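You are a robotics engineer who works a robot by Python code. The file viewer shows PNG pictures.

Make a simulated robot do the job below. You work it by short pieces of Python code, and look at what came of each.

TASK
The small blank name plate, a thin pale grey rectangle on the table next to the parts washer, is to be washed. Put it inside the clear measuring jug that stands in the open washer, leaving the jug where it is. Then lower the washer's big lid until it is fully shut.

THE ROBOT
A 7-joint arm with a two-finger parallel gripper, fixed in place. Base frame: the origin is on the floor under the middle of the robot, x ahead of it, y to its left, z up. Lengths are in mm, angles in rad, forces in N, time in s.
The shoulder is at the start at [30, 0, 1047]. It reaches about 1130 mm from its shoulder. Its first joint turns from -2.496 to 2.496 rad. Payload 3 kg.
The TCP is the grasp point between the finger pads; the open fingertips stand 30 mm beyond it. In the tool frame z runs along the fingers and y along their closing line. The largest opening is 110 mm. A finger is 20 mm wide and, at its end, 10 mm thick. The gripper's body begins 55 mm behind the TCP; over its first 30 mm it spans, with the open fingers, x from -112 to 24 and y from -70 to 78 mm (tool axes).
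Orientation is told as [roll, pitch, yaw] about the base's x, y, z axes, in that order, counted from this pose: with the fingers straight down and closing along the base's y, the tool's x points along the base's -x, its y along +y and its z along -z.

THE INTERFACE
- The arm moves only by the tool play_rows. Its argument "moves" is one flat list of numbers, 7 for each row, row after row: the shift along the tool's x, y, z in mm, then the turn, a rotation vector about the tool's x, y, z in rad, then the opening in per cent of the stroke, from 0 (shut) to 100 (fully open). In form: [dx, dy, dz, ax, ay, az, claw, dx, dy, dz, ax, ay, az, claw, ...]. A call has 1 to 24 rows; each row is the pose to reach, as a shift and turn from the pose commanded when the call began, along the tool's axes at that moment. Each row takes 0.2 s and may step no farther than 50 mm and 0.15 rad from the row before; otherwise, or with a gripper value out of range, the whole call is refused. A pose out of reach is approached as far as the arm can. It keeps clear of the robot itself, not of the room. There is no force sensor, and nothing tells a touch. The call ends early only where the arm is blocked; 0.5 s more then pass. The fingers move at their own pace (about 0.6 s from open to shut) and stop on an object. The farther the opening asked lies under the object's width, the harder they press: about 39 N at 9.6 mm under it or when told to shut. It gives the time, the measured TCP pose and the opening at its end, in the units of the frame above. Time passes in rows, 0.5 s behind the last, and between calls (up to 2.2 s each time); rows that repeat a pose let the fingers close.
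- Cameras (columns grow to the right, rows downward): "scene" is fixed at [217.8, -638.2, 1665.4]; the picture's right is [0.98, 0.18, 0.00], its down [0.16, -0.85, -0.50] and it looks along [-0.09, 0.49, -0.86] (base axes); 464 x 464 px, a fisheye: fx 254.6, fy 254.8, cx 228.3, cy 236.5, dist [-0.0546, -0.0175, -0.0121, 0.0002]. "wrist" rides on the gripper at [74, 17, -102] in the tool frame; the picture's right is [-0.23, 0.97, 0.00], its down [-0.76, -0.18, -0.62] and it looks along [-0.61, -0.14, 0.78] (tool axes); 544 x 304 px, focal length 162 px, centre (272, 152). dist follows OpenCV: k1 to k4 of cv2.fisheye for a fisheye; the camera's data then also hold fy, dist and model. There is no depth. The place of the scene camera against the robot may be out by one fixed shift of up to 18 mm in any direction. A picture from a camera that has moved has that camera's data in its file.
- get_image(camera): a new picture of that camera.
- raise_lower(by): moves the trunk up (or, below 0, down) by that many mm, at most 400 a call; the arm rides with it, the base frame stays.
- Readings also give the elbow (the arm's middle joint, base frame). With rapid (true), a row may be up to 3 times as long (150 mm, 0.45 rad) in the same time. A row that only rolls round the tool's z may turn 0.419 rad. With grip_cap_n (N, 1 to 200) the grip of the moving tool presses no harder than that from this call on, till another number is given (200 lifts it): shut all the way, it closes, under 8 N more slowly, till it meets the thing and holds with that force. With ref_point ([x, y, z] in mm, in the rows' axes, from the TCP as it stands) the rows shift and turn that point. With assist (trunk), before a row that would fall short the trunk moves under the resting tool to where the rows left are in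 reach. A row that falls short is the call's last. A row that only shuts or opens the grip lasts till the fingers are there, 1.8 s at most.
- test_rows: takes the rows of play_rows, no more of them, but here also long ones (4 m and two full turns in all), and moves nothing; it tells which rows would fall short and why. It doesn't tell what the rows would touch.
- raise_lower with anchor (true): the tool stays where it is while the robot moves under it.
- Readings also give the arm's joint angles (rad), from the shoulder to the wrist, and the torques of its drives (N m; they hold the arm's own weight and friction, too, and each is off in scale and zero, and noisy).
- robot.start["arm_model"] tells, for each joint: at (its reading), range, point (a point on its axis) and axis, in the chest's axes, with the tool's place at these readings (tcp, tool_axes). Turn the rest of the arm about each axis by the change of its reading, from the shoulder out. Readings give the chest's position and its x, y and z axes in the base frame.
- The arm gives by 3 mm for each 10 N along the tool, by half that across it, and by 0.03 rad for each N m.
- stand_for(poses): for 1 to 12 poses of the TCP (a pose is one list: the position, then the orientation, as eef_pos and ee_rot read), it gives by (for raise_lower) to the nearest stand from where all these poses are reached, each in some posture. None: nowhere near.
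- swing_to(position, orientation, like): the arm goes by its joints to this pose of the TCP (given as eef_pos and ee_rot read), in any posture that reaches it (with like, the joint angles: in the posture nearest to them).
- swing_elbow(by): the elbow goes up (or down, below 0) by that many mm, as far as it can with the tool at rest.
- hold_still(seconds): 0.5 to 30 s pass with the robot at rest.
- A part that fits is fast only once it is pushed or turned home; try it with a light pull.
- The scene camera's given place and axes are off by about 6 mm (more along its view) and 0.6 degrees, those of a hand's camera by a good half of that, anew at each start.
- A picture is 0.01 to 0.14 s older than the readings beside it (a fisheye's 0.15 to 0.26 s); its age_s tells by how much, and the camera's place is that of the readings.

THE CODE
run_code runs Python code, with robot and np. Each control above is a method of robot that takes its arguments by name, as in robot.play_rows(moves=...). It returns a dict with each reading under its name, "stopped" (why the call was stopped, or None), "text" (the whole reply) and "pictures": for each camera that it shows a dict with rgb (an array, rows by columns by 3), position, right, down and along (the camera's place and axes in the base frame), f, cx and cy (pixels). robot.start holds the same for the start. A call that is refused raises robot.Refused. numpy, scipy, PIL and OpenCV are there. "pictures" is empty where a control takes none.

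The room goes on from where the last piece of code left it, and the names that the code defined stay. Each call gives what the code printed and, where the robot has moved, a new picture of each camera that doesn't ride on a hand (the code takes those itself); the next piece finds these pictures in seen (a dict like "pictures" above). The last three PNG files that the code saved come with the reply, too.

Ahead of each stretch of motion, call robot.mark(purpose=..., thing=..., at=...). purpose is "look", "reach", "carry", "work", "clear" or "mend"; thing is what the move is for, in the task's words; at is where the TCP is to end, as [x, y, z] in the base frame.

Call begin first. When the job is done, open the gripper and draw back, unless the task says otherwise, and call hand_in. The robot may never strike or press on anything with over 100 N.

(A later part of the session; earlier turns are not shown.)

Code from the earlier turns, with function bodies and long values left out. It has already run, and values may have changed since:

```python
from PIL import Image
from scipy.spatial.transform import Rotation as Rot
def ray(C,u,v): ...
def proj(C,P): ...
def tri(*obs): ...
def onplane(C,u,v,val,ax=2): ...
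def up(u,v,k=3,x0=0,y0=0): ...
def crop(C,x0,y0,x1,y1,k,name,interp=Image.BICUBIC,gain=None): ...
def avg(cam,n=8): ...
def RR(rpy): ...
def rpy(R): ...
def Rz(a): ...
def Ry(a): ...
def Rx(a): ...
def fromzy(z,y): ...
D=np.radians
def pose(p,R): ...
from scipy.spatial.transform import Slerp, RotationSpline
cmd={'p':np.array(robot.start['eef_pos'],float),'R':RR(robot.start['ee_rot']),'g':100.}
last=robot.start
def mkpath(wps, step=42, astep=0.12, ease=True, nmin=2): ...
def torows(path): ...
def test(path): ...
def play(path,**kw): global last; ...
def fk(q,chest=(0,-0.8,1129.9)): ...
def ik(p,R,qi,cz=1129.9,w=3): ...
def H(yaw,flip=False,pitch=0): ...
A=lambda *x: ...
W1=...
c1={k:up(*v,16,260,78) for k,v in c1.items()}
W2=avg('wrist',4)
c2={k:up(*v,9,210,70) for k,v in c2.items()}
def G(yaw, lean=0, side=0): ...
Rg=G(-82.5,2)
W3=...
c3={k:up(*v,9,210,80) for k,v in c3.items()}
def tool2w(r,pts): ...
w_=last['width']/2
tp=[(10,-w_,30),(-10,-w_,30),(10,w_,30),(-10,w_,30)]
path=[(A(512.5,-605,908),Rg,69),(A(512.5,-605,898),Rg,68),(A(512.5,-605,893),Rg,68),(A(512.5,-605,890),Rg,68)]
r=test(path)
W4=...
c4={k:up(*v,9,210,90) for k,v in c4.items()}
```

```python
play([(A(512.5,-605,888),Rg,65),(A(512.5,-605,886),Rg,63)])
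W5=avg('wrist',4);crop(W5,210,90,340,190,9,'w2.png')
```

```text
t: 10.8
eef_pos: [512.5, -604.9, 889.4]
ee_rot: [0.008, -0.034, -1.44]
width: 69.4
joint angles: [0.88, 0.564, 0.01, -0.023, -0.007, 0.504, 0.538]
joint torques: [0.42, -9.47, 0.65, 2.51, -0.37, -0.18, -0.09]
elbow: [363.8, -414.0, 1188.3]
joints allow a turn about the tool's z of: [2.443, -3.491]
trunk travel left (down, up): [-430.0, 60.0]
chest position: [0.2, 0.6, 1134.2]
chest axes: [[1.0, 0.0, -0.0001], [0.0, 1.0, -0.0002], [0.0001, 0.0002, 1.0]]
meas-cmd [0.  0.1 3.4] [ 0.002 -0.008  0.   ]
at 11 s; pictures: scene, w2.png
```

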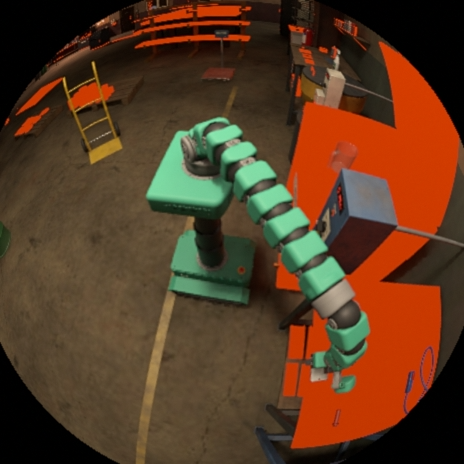

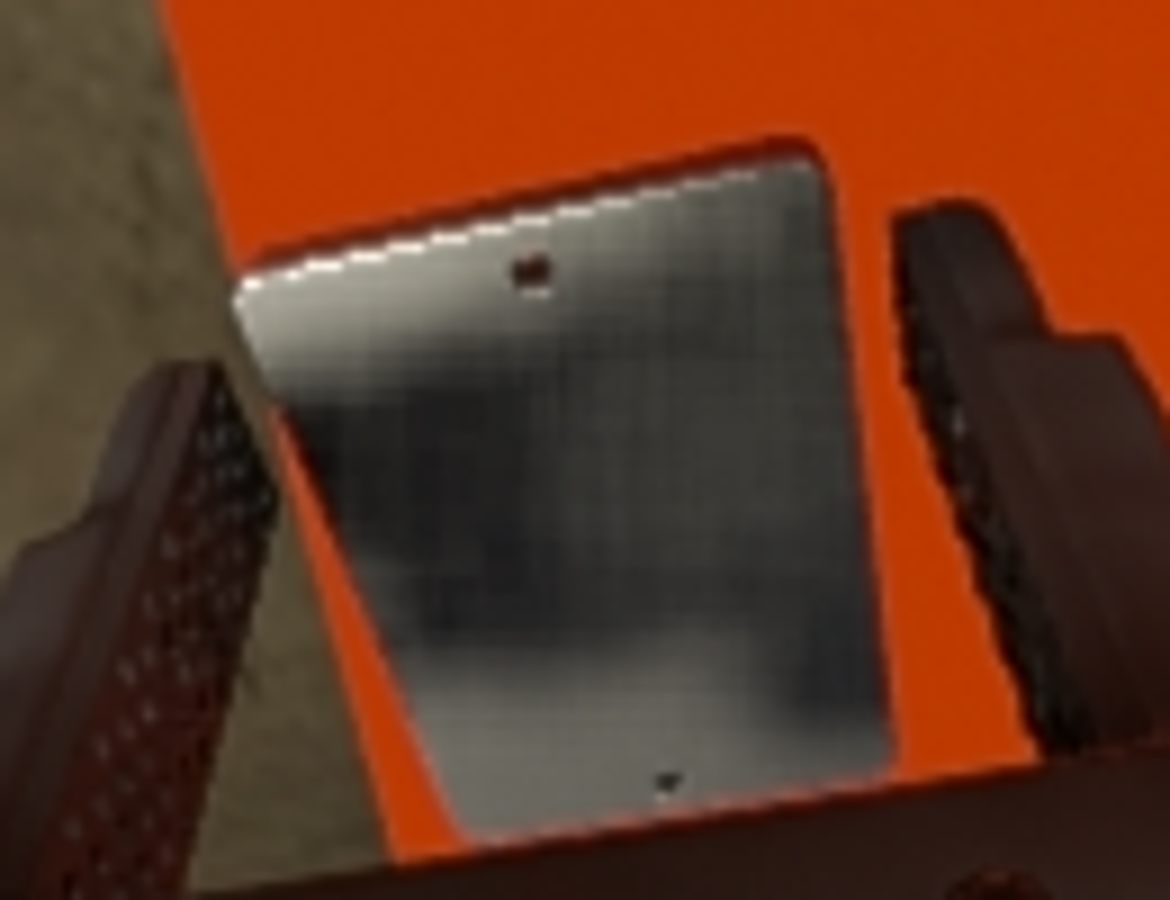

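```python
path=[(A(512.5,-605,890),Rg,63),(A(512.5,-605,890),Rg,40)]
play(path,grip_cap_n=18)
W5=avg('wrist',4);crop(W5,210,90,340,190,9,'w2.png')
```

```text
t: 12.1
eef_pos: [511.8, -604.8, 889.9]
ee_rot: [0.004, -0.04, -1.438]
width: 59.6
joint angles: [0.874, 0.557, 0.012, -0.012, -0.016, 0.496, 0.539]
joint torques: [-0.61, -21.91, -1.13, -2.59, 0.15, -0.11, -0.02]
elbow: [364.4, -414.0, 1195.9]
joints allow a turn about the tool's z of: [2.443, -3.491]
trunk travel left (down, up): [-430.0, 60.0]
chest position: [0.5, 0.4, 1134.2]
chest axes: [[1.0, 0.0, -0.0005], [0.0, 1.0, 0.0], [0.0005, 0.0, 1.0]]
meas-cmd [-0.7  0.2 -0.1] [-0.005 -0.005  0.002]
at 12 s; pictures: scene, w2.png
```

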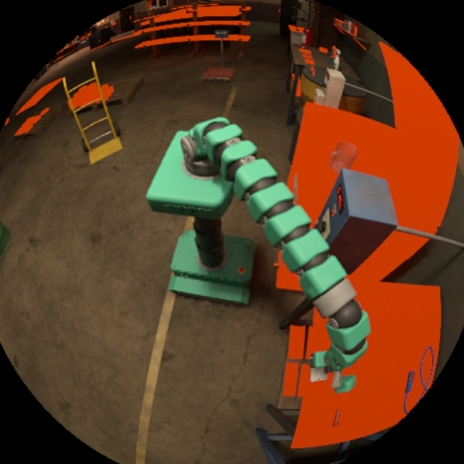

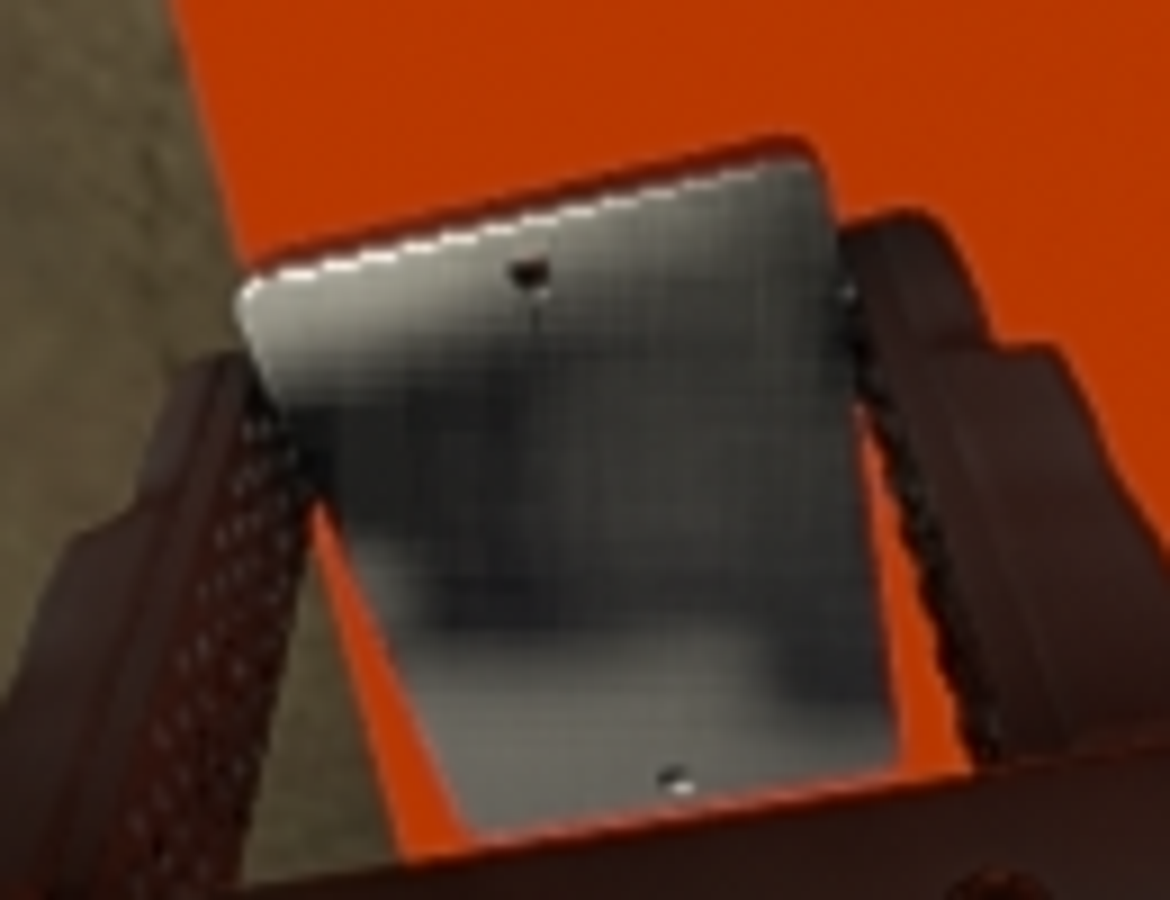

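```python
def tcp_for(c,yaw,z):
    d=A(np.cos(D(yaw)),np.sin(D(yaw)),0);return A(c[0],c[1],z)-d*30
cA=A(512.5,-605,0)+30*A(np.cos(D(-82.5)),np.sin(D(-82.5)),0);cB=A(493.5,-615,0)
path=[]
for s,dz in zip([0.03,0.12,0.24,0.37,0.5,0.63,0.76,0.88,0.97,1.0],[2,2.5,2.5,2.5,2.5,2.5,2.5,2.5,1.5,0.3]):
    yw=-82.5+s*57.5
    path.append((tcp_for(cA+(cB-cA)*s,yw,890+dz),G(yw,2),40))
print(path[-1][0])
r=test(path)
if 'every row' in r['text']:
    robot.mark(purpose='work',thing='name plate',at=[float(x) for x in path[-1][0]])
    play(path)
    W6=avg('wrist',4);crop(W6,0,0,544,304,3,'w.png');crop(W6,210,90,340,190,9,'w2.png')
```

```text
[ 466.31076639 -602.32145215  890.3       ]
every row is in reach
t: 14.4
eef_pos: [465.6, -602.6, 890.6]
ee_rot: [-0.001, -0.037, -0.437]
width: 59.6
joint angles: [1.162, 0.497, -0.147, 0.087, 0.038, 0.421, -0.443]
joint torques: [-1.5, -28.1, -0.82, 0.18, 0.18, -1.62, -0.05]
elbow: [316.4, -432.4, 1235.7]
joints allow a turn about the tool's z of: [3.665, -2.618]
trunk travel left (down, up): [-430.0, 60.0]
chest position: [0.2, -0.9, 1135.5]
chest axes: [[1.0, 0.0, -0.0004], [0.0, 1.0, 0.0004], [0.0004, -0.0004, 1.0]]
meas-cmd [-0.7 -0.3  0.3] [-0.002 -0.001 -0.001]
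at 14 s; pictures: scene, w.png, w2.png
```

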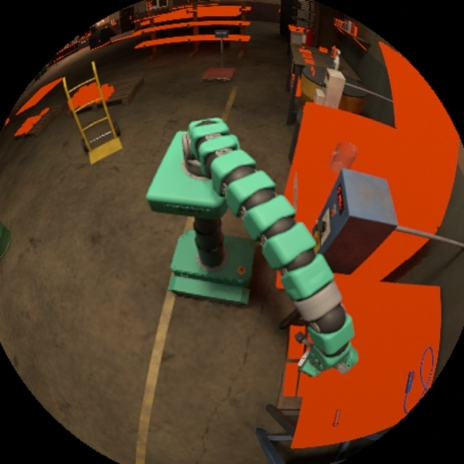

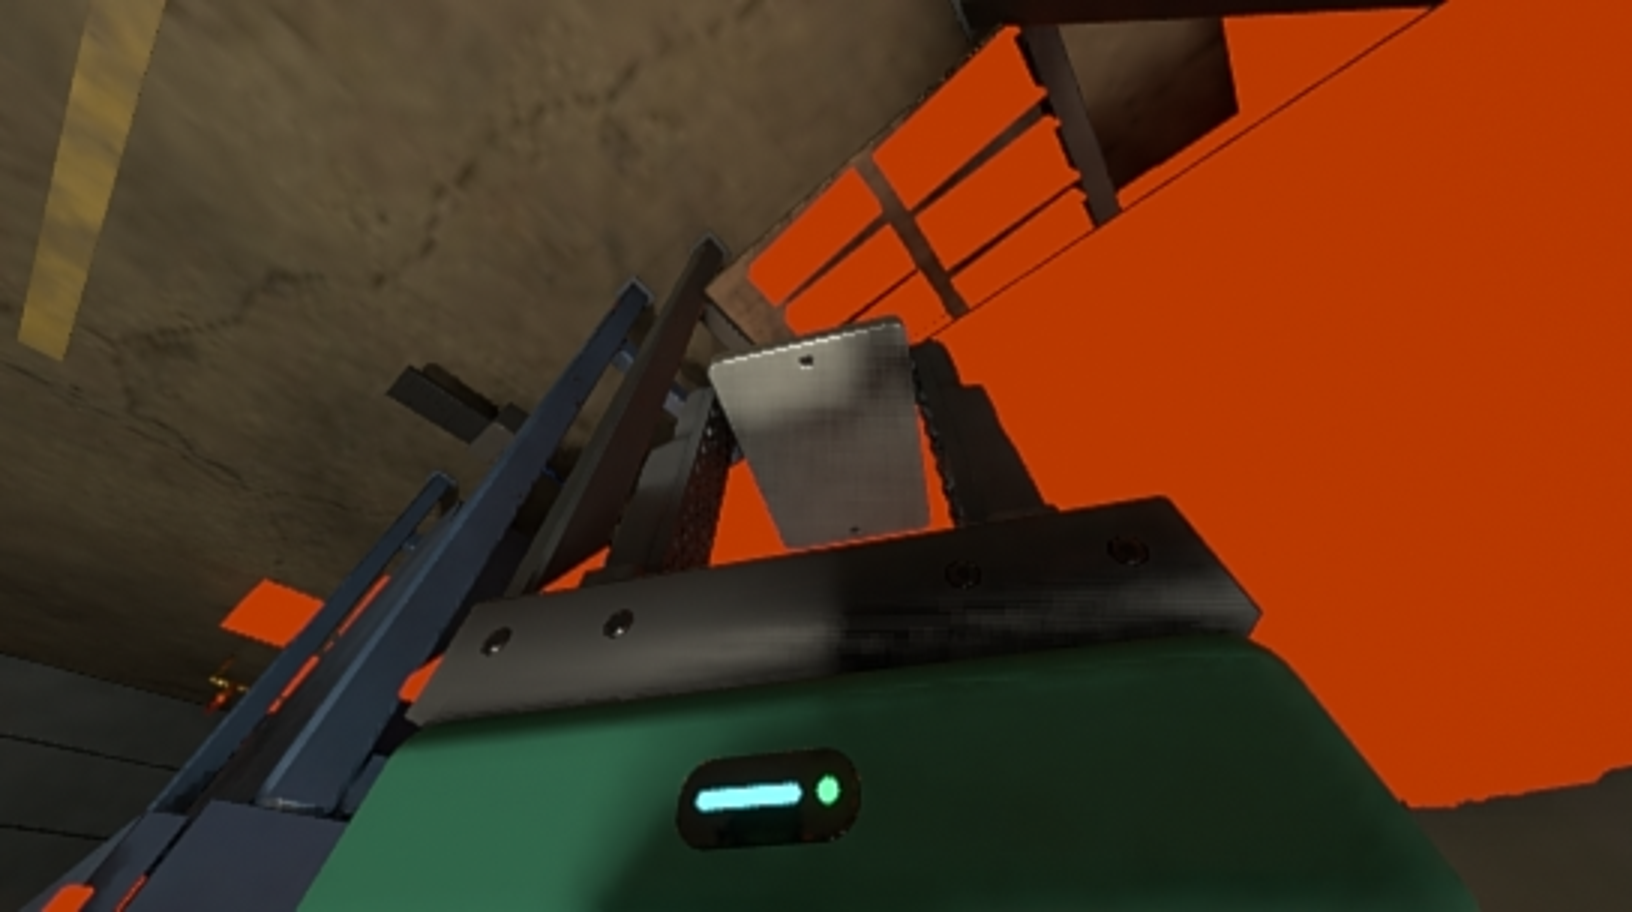

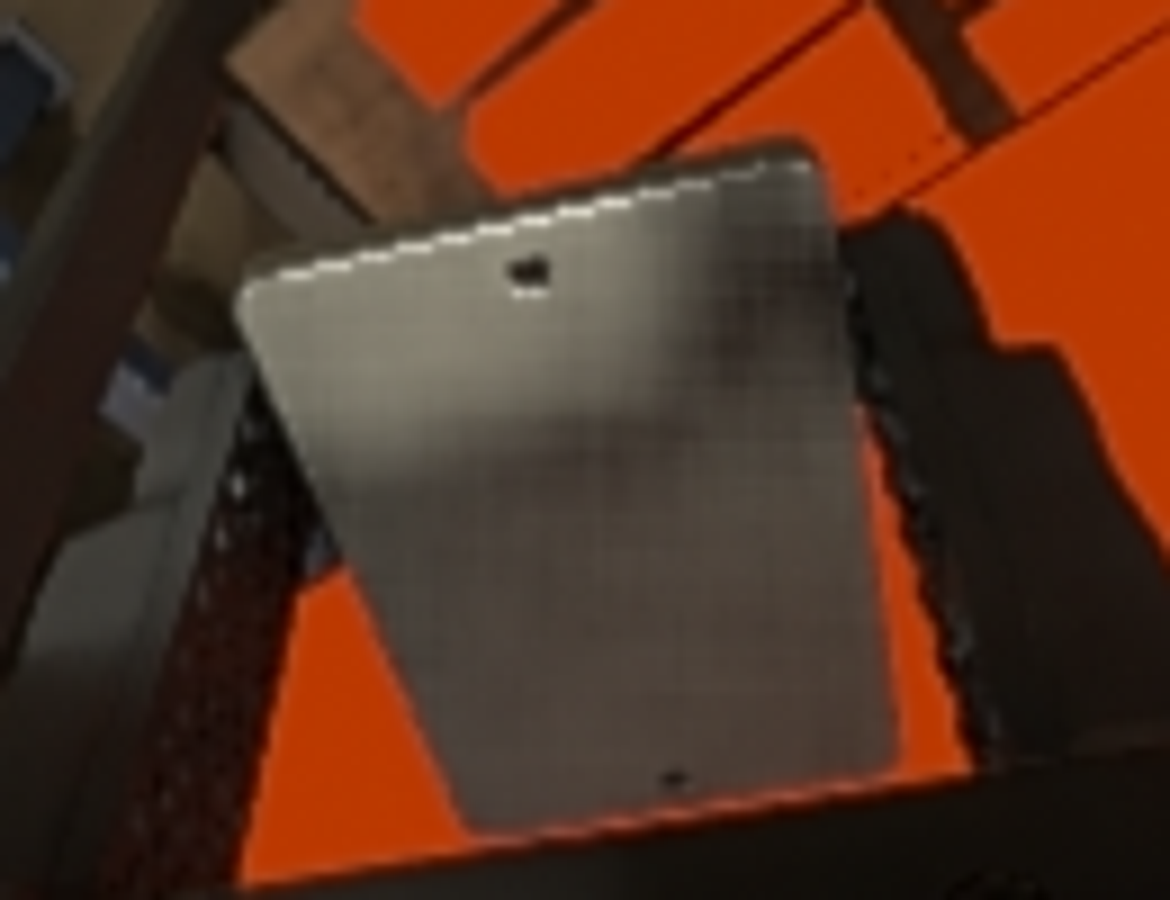

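```python
for p in [(1170,22),(905,197),(345,570)]: print(onplane(W6,*up(*p,9,210,90),479.5,0))
print(onplane(W6,*up(1440,5),479.5,0))
c6={'a':(230,280),'b':(826,152),'c':(903,768),'d':(474,843),'h1':(529,271),'h2':(675,778)}
q6={k:onplane(W6,*up(*v,9,210,90),863) for k,v in c6.items()};print(q6, (q6['h1']+q6['h2'])/2)
ctr=(q6['h1']+q6['h2'])/2;ctr[2]=861
dv=A(np.cos(D(-25)),np.sin(D(-25)),0)
near=ctr-45*dv;print(near)
Hp=H(-25,True)
tips=near+19*dv;pin=tips-30*dv;pre=pin-45*dv;print(pin,pre)
def mid(s): return Slerp([0,1],Rot.from_matrix([cmd['R'],Hp]))(s).as_matrix()
wps=[(cmd['p']+A(0,0,0),cmd['R'],70),(cmd['p']+A(-12,5,25),cmd['R'],70),(A(405,-575,905),mid(0.5),50),(pre,Hp,30),(pin,Hp,30)]
test([(np.array(w[0]),w[1],w[2]) for w in wps])
for s in (0,.25,.5,.75,1): print(mid(s).round(2).T.tolist())
```

```text
[ 479.5 -538.8  849.4]
[ 479.5 -567.8  849.9]
[ 479.5 -647.3  852.1]
[ 479.5 -445.6  849.6]
{'a': array([ 439.1, -622.7,  863. ]), 'b': array([ 463.8, -570. ,  863. ]), 'c': array([ 543.2, -606.6,  863. ]), 'd': array([ 520.3, -660.3,  863. ]), 'h1': array([ 456.4, -599.1,  863. ]), 'h2': array([ 526.4, -631. ,  863. ])} [ 491.4  -615.05  863.  ]
[ 450.61614958 -596.03217822  861.        ]
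[ 440.64676393 -591.38337734  861.        ] [ 399.86291351 -572.36555556  861.        ]
every row is in reach
[[-0.91, 0.42, -0.03], [0.42, 0.91, 0.0], [0.03, -0.01, -1.0]]
[[-0.68, 0.69, -0.27], [0.6, 0.73, 0.34], [0.43, 0.06, -0.9]]
[[-0.31, 0.88, -0.35], [0.58, 0.47, 0.67], [0.75, 0.01, -0.66]]
[[0.09, 0.96, -0.25], [0.36, 0.2, 0.91], [0.93, -0.17, -0.33]]
[[0.42, 0.91, 0.0], [-0.0, 0.0, 1.0], [0.91, -0.42, 0.0]]
at 14 s; pictures: scene
```

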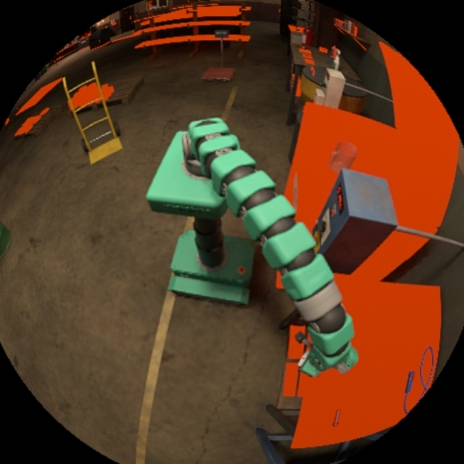

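```python
def boxpts(lo,hi,n=5): 
    return np.array(np.meshgrid(*[np.linspace(a,b,n) for a,b in zip(lo,hi)])).reshape(3,-1).T
def handpts(g):
    w=g*1.1/2
    return np.vstack([boxpts((-10,w,0),(10,w+11,30)),boxpts((-10,-w-11,0),(10,-w,30)),boxpts((-10,w,-55),(10,w+20,0)),boxpts((-10,-w-20,-55),(10,-w,0)),
      boxpts((-112,-70,-85),(24,78,-55),7),boxpts((-125,-70,-170),(45,78,-85),6),boxpts((45,-20,-135),(100,55,-85))])
def dbox(P,lo,hi): return np.linalg.norm(np.maximum(np.maximum(np.array(lo)-P,P-np.array(hi)),0),axis=1).min()
Rpl=Rz(D(-25))
pre=pin-32*dv
wps=[(cmd['p']+A(-10,5,22),cmd['R'],68),(A(415,-578,905),mid(0.5),50),(pre-4*dv+A(0,0,4),mid(0.95),32),(pre,Hp,30)]
sv=cmd['g'];cmd['g']=68
path=[(cmd['p'].copy(),cmd['R'],68)]+mkpath(wps,step=25,astep=0.135);cmd['g']=sv
for p,R,g in path:
    Pn=p+handpts(g)@R.T
    print(p.round(),round(g),round(dbox(Pn,(479.5,-1000,700),(1200,-280,859.3))),round(dbox((Pn-ctr)@Rpl,(-45,-30,-2),(45,30,2))))
r=test(path)
```

```text
[ 466. -602.  890.] 68 1 6
[ 462. -600.  901.] 68 12 10
[ 453. -596.  912.] 67 25 18
[ 446. -592.  912.] 65 29 16
[ 439. -589.  911.] 62 33 15
[ 433. -586.  911.] 60 37 15
[ 427. -583.  910.] 58 41 18
[ 423. -581.  909.] 56 44 20
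[ 419. -579.  907.] 53 47 22
[ 416. -578.  906.] 51 49 23
[ 414. -578.  904.] 49 51 23
[ 413. -577.  900.] 46 51 22
[ 411. -577.  895.] 44 50 21
[ 410. -577.  889.] 41 48 20
[ 409. -576.  882.] 39 47 20
[ 409. -576.  875.] 36 45 20
[ 408. -576.  869.] 34 43 21
[ 409. -577.  863.] 31 40 21
[ 412. -578.  861.] 30 36 19
every row is in reach
at 14 s; pictures: scene
```

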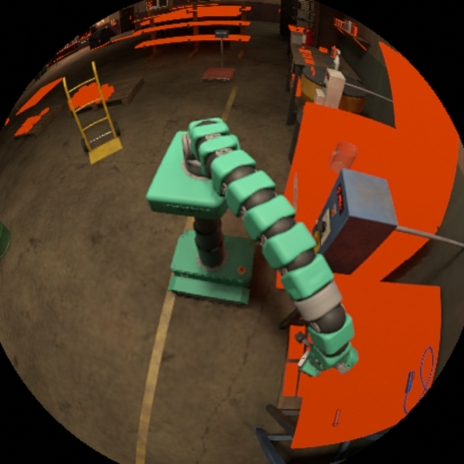

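```python
robot.mark(purpose='reach',thing='name plate',at=[float(x) for x in pin])
play(path)
W7=avg('wrist',4);crop(W7,0,0,544,304,3,'w.png');crop(W7,210,60,340,170,9,'w2.png')
S7=avg('scene',4);crop(S7,230,290,360,410,9,'s.png')
```

```text
t: 19.2
eef_pos: [410.2, -578.1, 861.5]
ee_rot: [1.573, 0.001, -2.005]
width: 37.5
joint angles: [0.667, 0.548, 0.501, 0.326, 1.916, 0.518, -1.339]
joint torques: [-0.36, -16.38, 0.13, -2.44, 0.62, 1.23, -0.24]
elbow: [166.0, -404.4, 1090.4]
joints allow a turn about the tool's z of: [4.538, -1.745]
trunk travel left (down, up): [-430.0, 60.0]
chest position: [-0.3, 0.8, 1137.3]
chest axes: [[1.0, 0.0, -0.0003], [0.0, 1.0, 0.0], [0.0003, 0.0, 1.0]]
meas-cmd [-1.4 -0.2  0.5] [-0.    -0.002  0.002]
at 19 s; pictures: scene, w.png, w2.png, s.png
```

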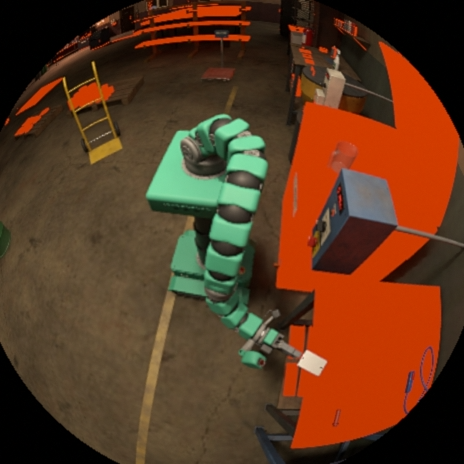

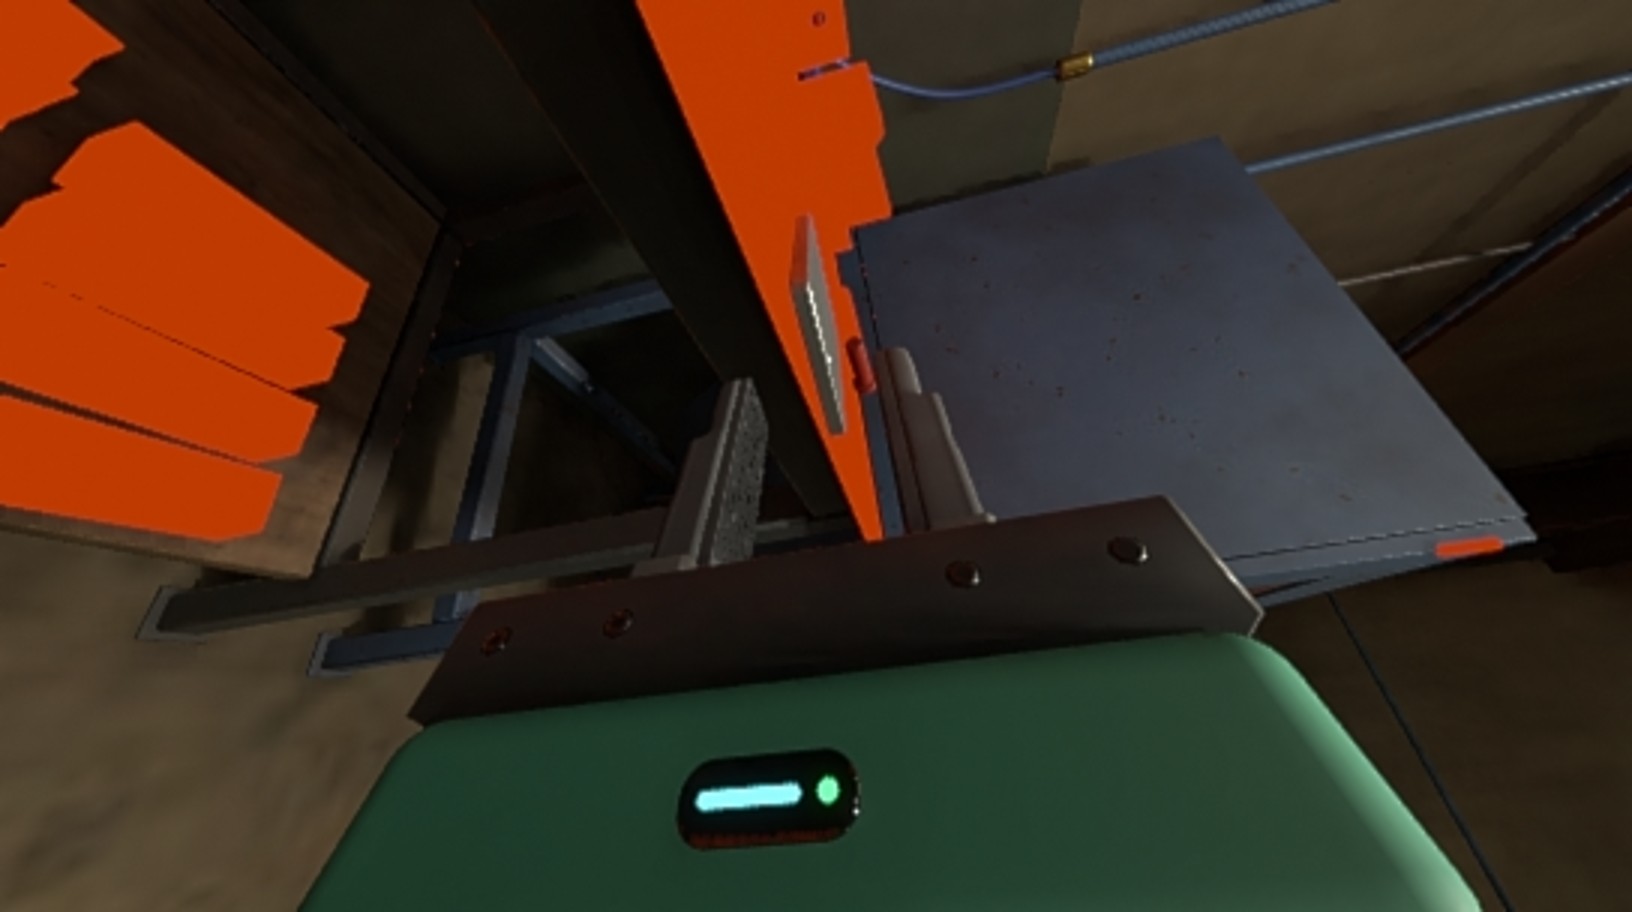

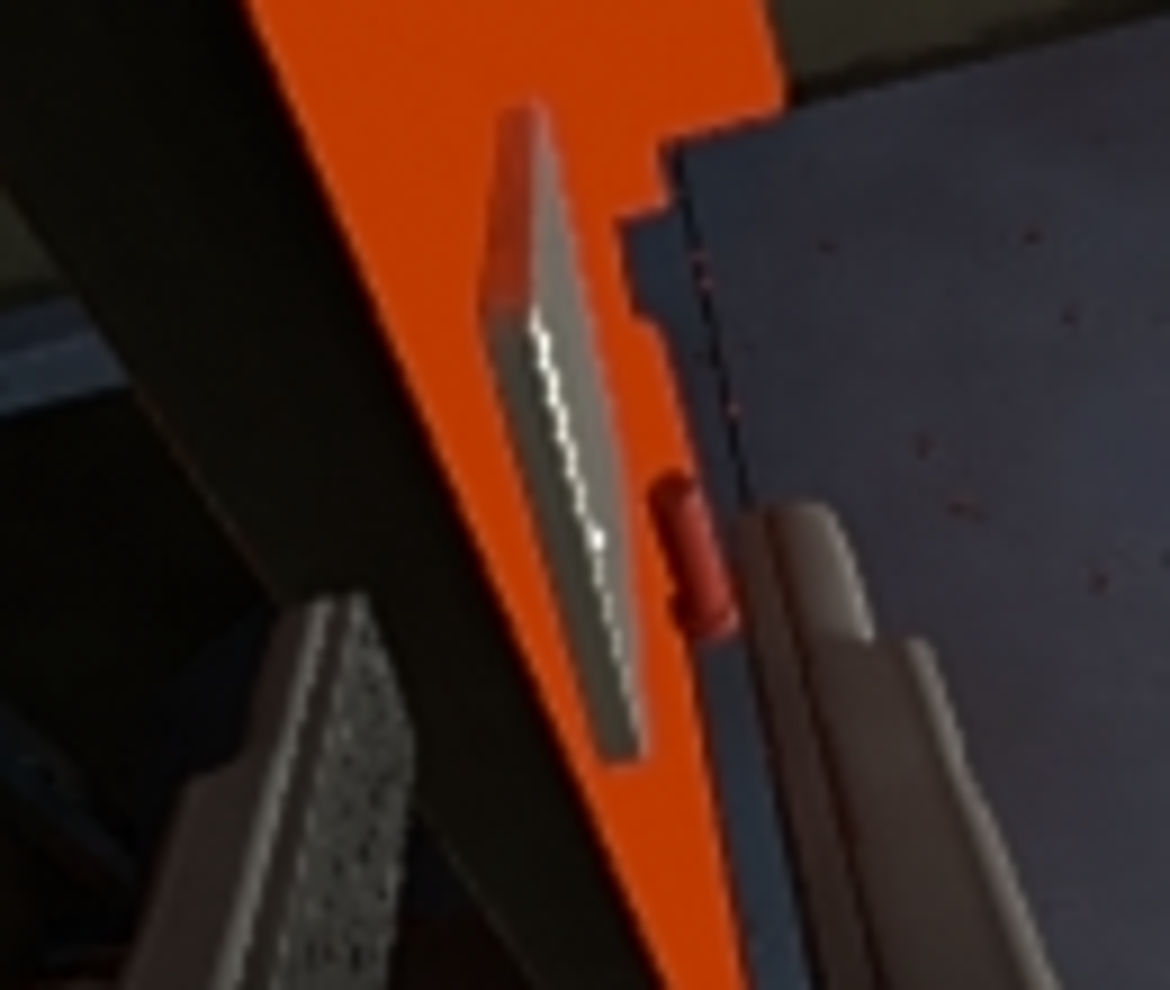

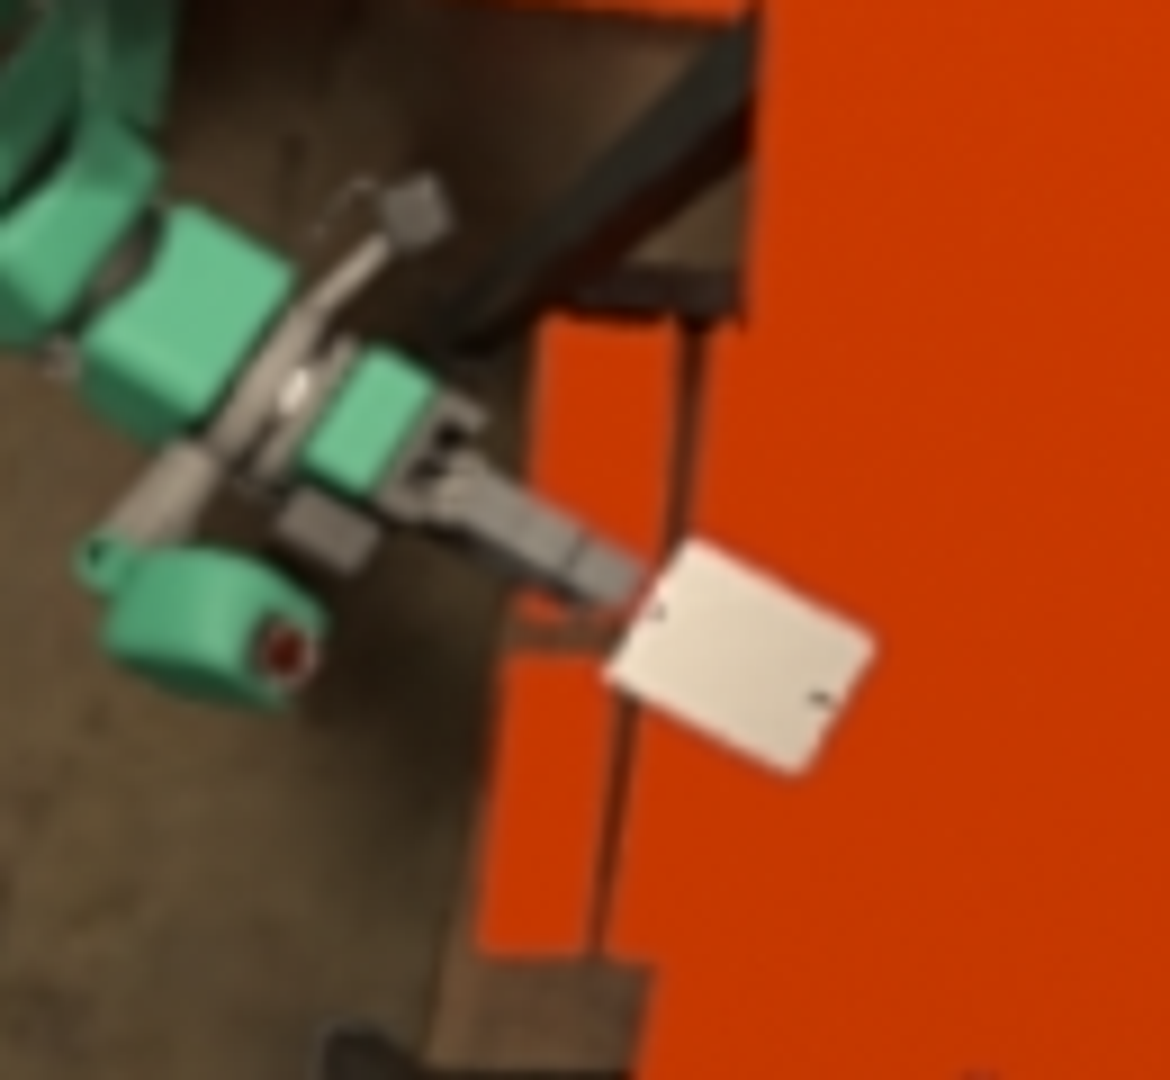

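```python
pp=[ctr+Rpl@A(-45,sy*30,0)+A(0,0,dz) for sy in (1,-1) for dz in (-1.7,2.3)]
print((proj(W7,np.array(pp))-[210,60]+.5)*9-.5)
pin=pin+A(0,0,0.4)
path=[(pre+(pin-pre)*s,Hp,g) for s,g in ((0.3,28),(0.7,24),(0.93,20),(1,16))]+[(pin,Hp,0)]
r=test(path)
if 'every row' in r['text']:
    play(path,grip_cap_n=35)
    W8=avg('wrist',4);crop(W8,210,60,340,190,9,'w2.png')
    S8=avg('scene',4);crop(S8,230,290,360,410,9,'s.png')
```

```text
[[481.18562668 280.98498004]
 [520.56991219 271.44110956]
 [608.62750475 762.6998503 ]
 [640.40847155 756.59604938]]
every row is in reach
t: 21.0
eef_pos: [440.2, -591.7, 863.8]
ee_rot: [1.57, -0.003, -1.999]
width: 5.1
joint angles: [0.656, 0.553, 0.456, 0.309, 2.007, 0.506, -1.29]
joint torques: [0.62, -10.94, 1.02, -0.9, 0.69, -1.27, -0.25]
elbow: [192.1, -407.1, 1083.8]
joints allow a turn about the tool's z of: [4.363, -1.92]
trunk travel left (down, up): [-430.0, 60.0]
chest position: [-0.3, 0.8, 1137.4]
chest axes: [[1.0, 0.0, -0.0003], [0.0, 1.0, 0.0], [0.0003, 0.0, 1.0]]
meas-cmd [-0.4 -0.3  2.4] [-0.002  0.002  0.008]
at 21 s; pictures: scene, w2.png, s.png
```

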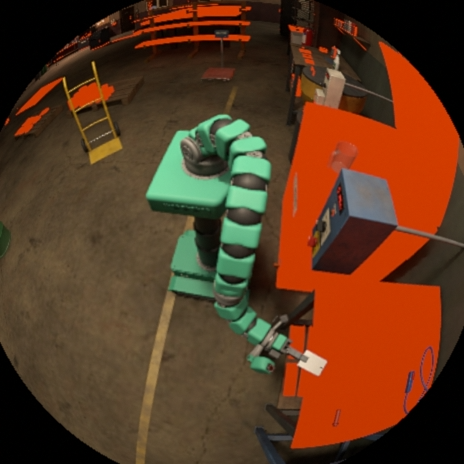

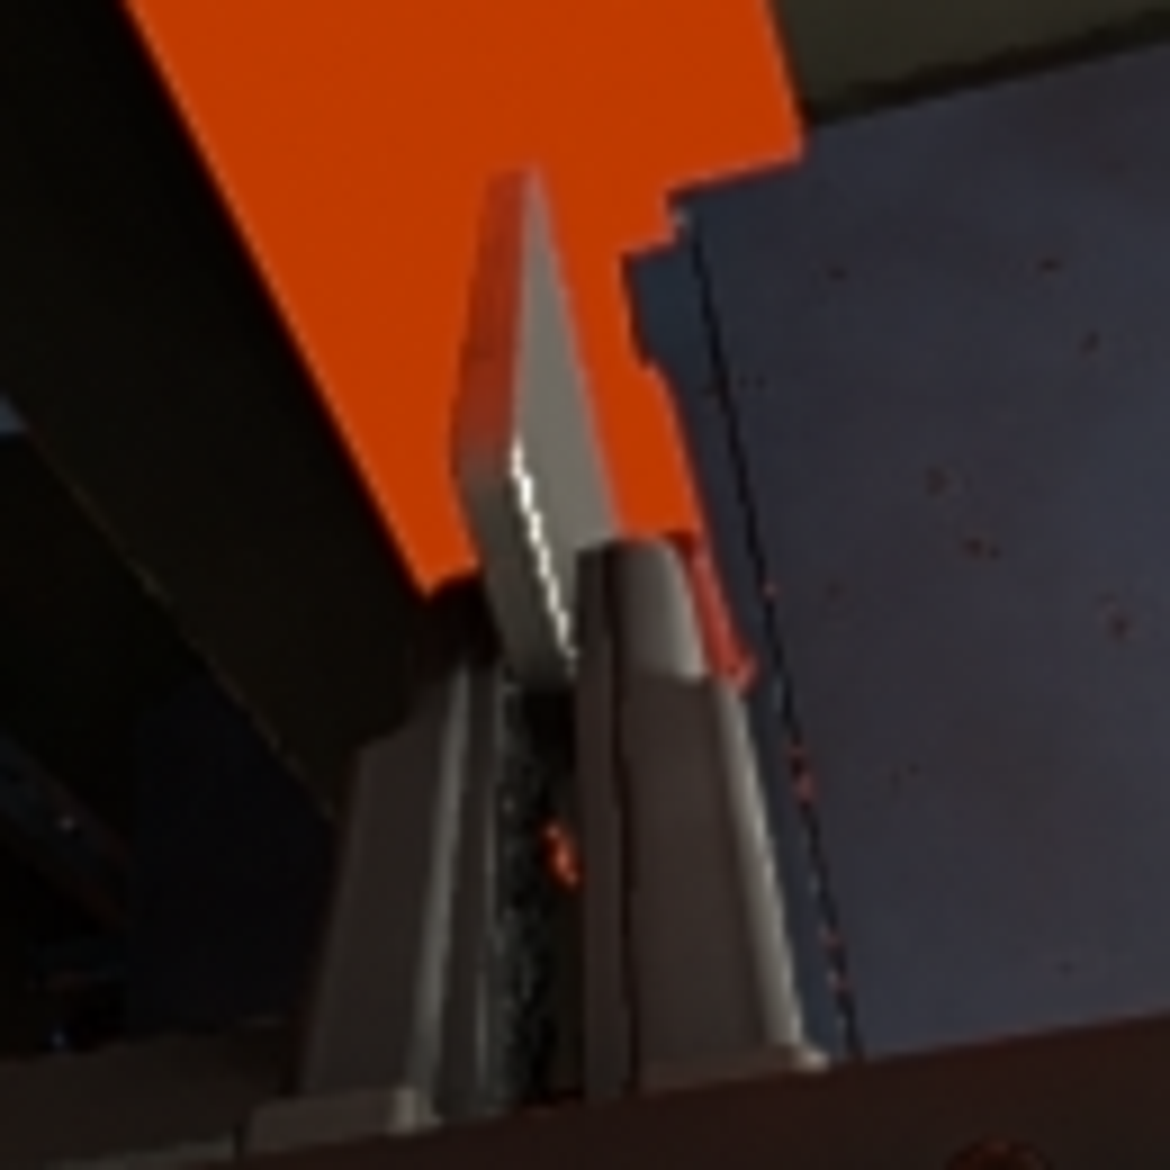

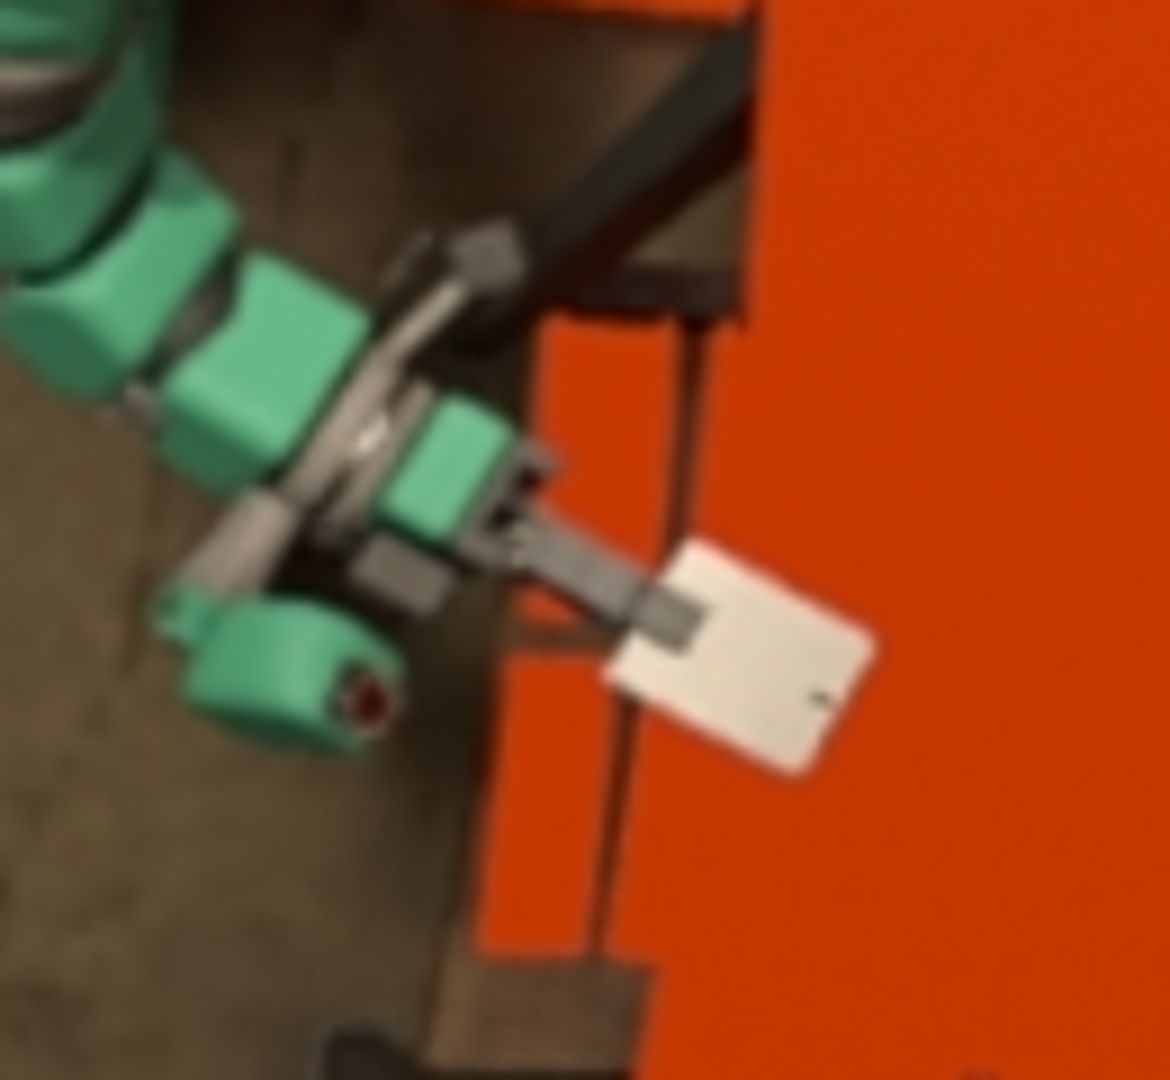

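```python
platepts=boxpts((-30,-3,11),(30,3,101))
Rj=RR([0,0,0])
wps=[(A(436,-590,905),Hp,0),(A(410,-540,1080),H(-20,True,35),0),(A(385,-370,1290),H(5,True,75),0),(A(420,-120,1360),RR([0,0,D(-50)]),0),(A(520,150,1320),RR([0,0,D(-18)]),0),(A(595,310,1220),Rj,0)]
path=mkpath(wps,step=48,astep=0.13)
path=[(cmd['p']+A(0,0,8),Hp,0)]+path
for p,R,g in path:
    Pn=p+np.vstack([handpts(5),platepts])@R.T
    print(p.round(),round(dbox(Pn,(479.5,-1000,700),(1200,-280,859.3))),round(dbox(Pn,(430,-260,800),(650,-60,1200))),round(dbox(Pn,(420,-80,0),(1020,650,1030))))
print(len(path));r=test(path)
```

```text
[ 441. -591.  869.] 7 196 369
[ 438. -591.  885.] 16 197 368
[ 433. -588.  929.] 56 197 367
[ 427. -581.  968.] 85 195 363
[ 422. -570. 1004.] 109 190 357
[ 416. -557. 1039.] 132 182 352
[ 411. -543. 1073.] 156 172 352
[ 406. -526. 1109.] 182 160 353
[ 401. -505. 1147.] 212 146 356
[ 396. -480. 1185.] 244 139 363
[ 391. -451. 1221.] 275 144 364
[ 387. -420. 1253.] 305 133 339
[ 385. -387. 1279.] 330 97 316
[ 385. -351. 1300.] 348 62 294
[ 389. -308. 1318.] 366 36 272
[ 395. -263. 1334.] 380 39 255
[ 402. -218. 1347.] 393 47 242
[ 410. -172. 1356.] 408 55 234
[ 419. -125. 1360.] 423 59 230
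[ 430.  -78. 1359.] 438 58 228
[ 445.  -33. 1355.] 455 54 224
[ 461.   11. 1349.] 474 71 218
[ 479.   55. 1342.] 496 106 211
[ 498.   98. 1333.] 520 146 202
[ 516.  141. 1322.] 546 189 191
[ 534.  183. 1309.] 571 220 178
[ 552.  222. 1288.] 592 240 157
[ 569.  258. 1262.] 612 265 131
[ 586.  293. 1235.] 632 295 104
[ 595.  310. 1220.] 642 309 89
30
every row is in reach
at 21 s; pictures: scene
```

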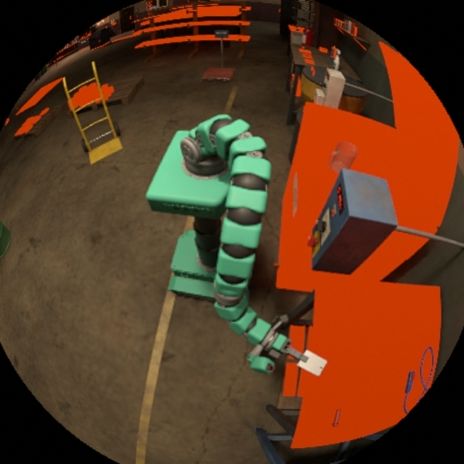

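```python
wps=[(A(436,-590,905),Hp,0),(A(410,-540,1080),H(-20,True,35),0),(A(385,-370,1295),H(5,True,75),0),(A(420,-120,1362),RR([0,0,D(-50)]),0),(A(488,75,1340),RR([0,0,D(-25)]),0)]
path=mkpath(wps,step=49,astep=0.135)
print(len(path))
r=test(path)
if 'every row' in r['text']:
    robot.mark(purpose='carry',thing='name plate',at=[628,355,930])
    play(path)
    W9=avg('wrist',4);crop(W9,0,0,544,304,3,'w.png');r9=last
    S9=avg('scene',4);crop(S9,232,0,464,232,5,'s.png')
```

```text
23
every row is in reach
t: 26.4
eef_pos: [485.8, 76.6, 1339.2]
ee_rot: [0.0, -0.002, -0.438]
width: 5.1
joint angles: [0.588, 0.005, -0.436, 0.269, 0.932, 0.621, 0.241]
joint torques: [-0.22, -9.64, 9.6, -3.51, 0.09, -0.37, -0.05]
elbow: [252.2, 121.8, 1579.0]
joints allow a turn about the tool's z of: [2.793, -3.84]
trunk travel left (down, up): [-430.0, 60.0]
chest position: [0.4, -0.3, 1135.0]
chest axes: [[1.0, 0.0, -0.0005], [0.0, 1.0, -0.0001], [0.0005, 0.0001, 1.0]]
meas-cmd [-2.2  1.6 -0.8] [-0.001 -0.002 -0.002]
at 26 s; pictures: scene, w.png, s.png
```

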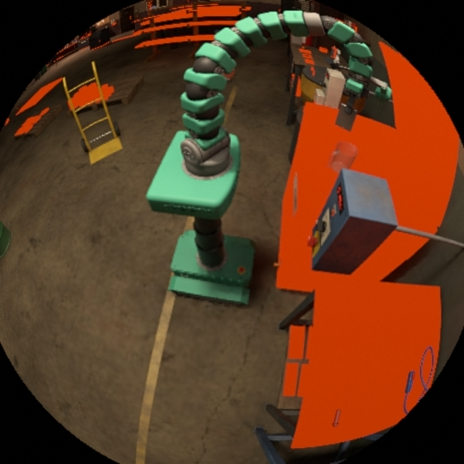

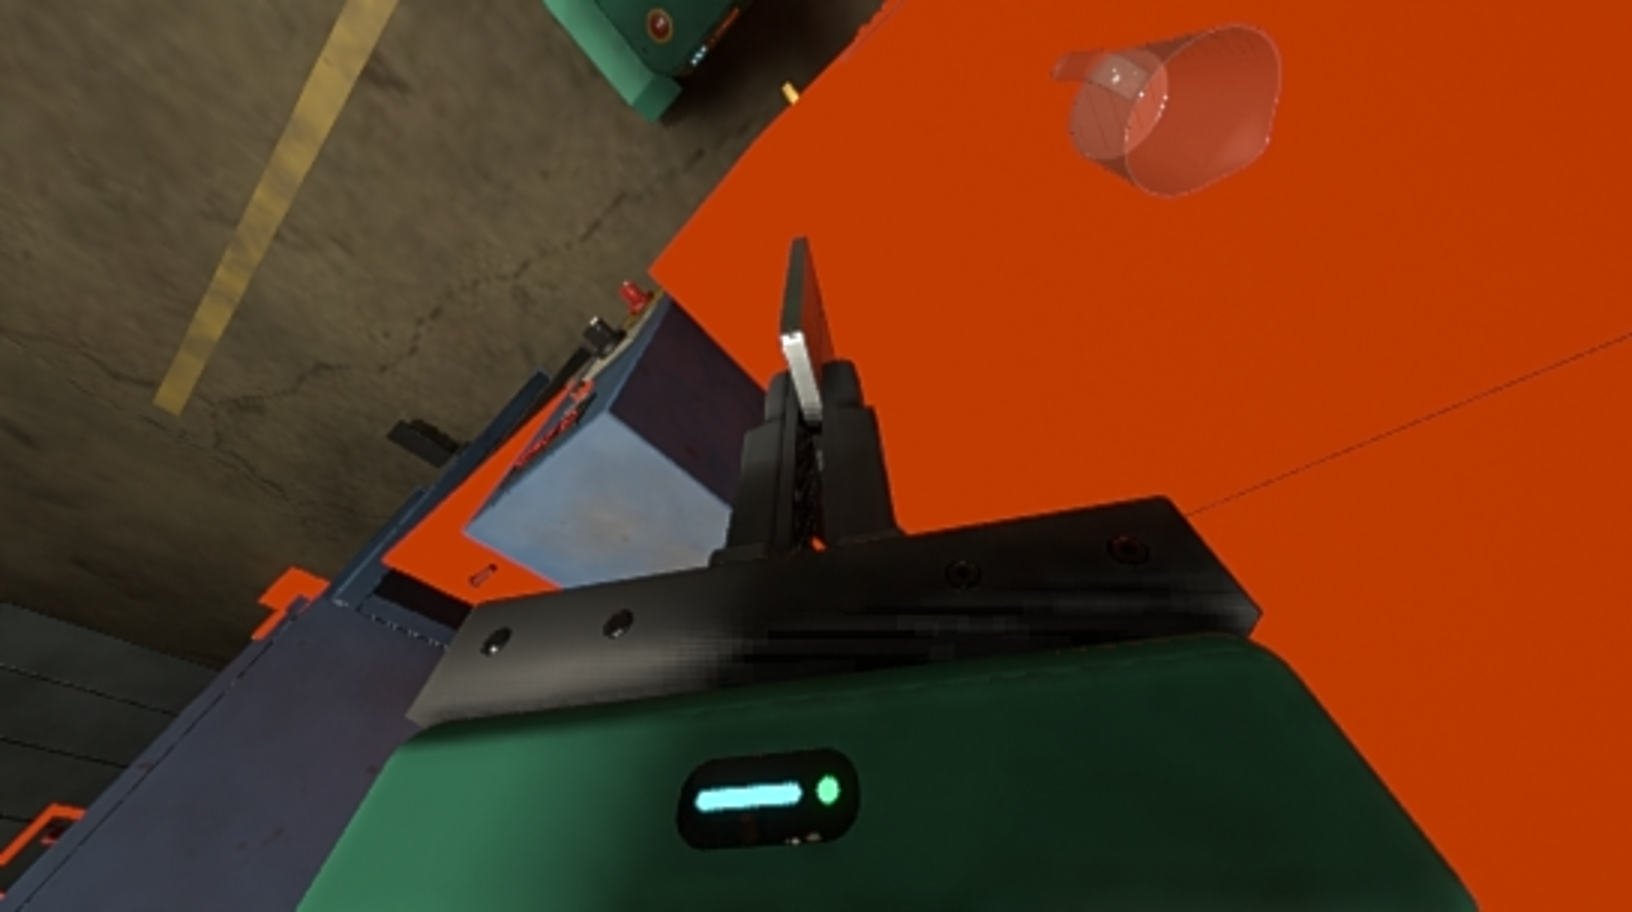

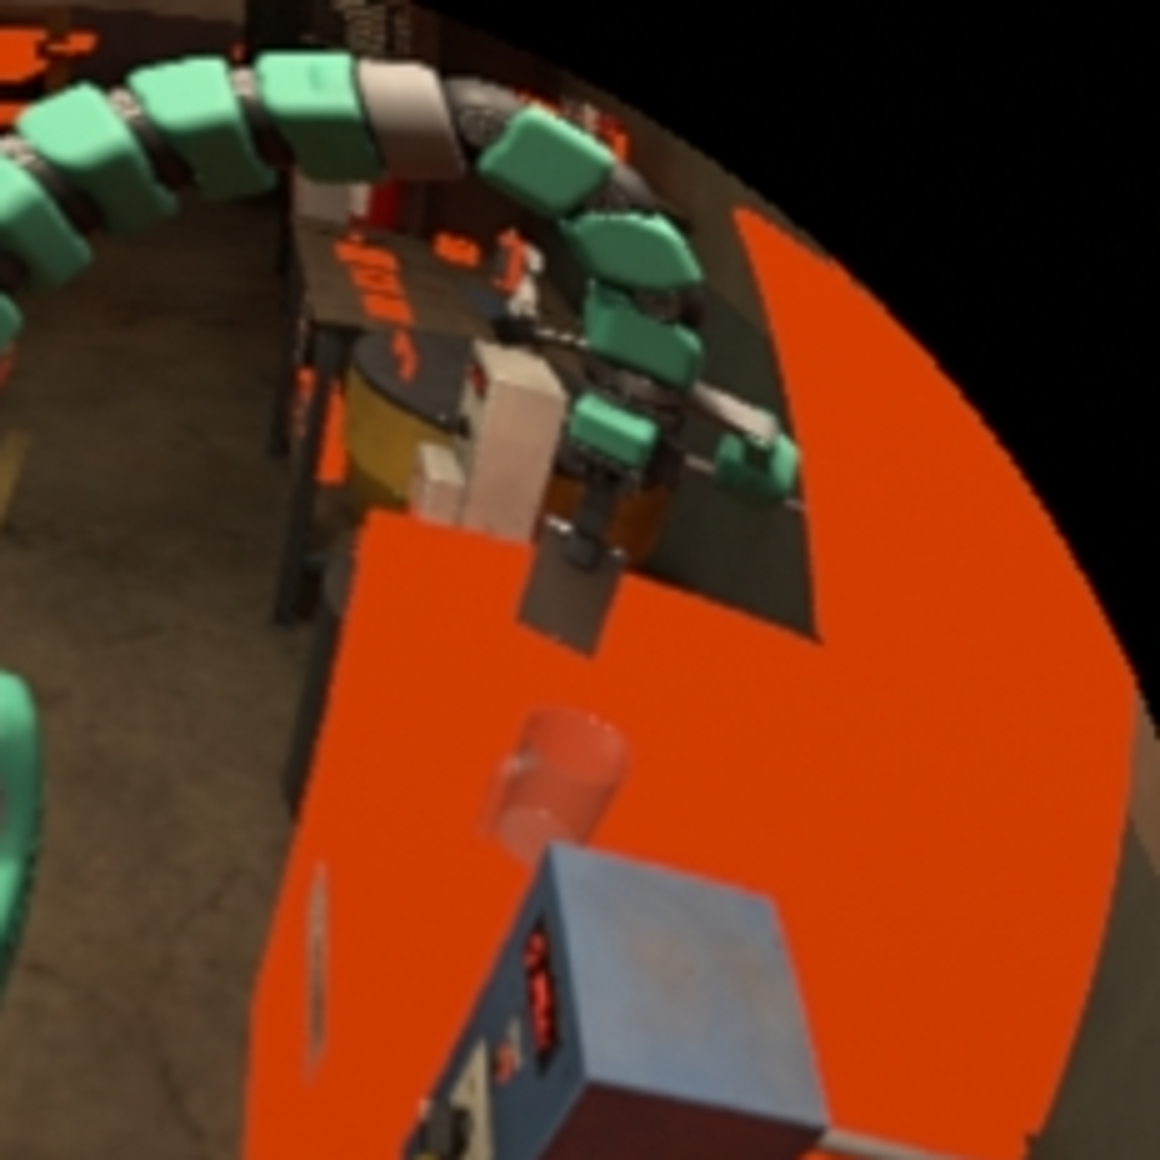

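```python
crop(W9,345,0,435,72,14,'w.png');crop(S9,320,85,375,140,18,'s.png')
```

```text
at 26 s; pictures: w.png, s.png
```

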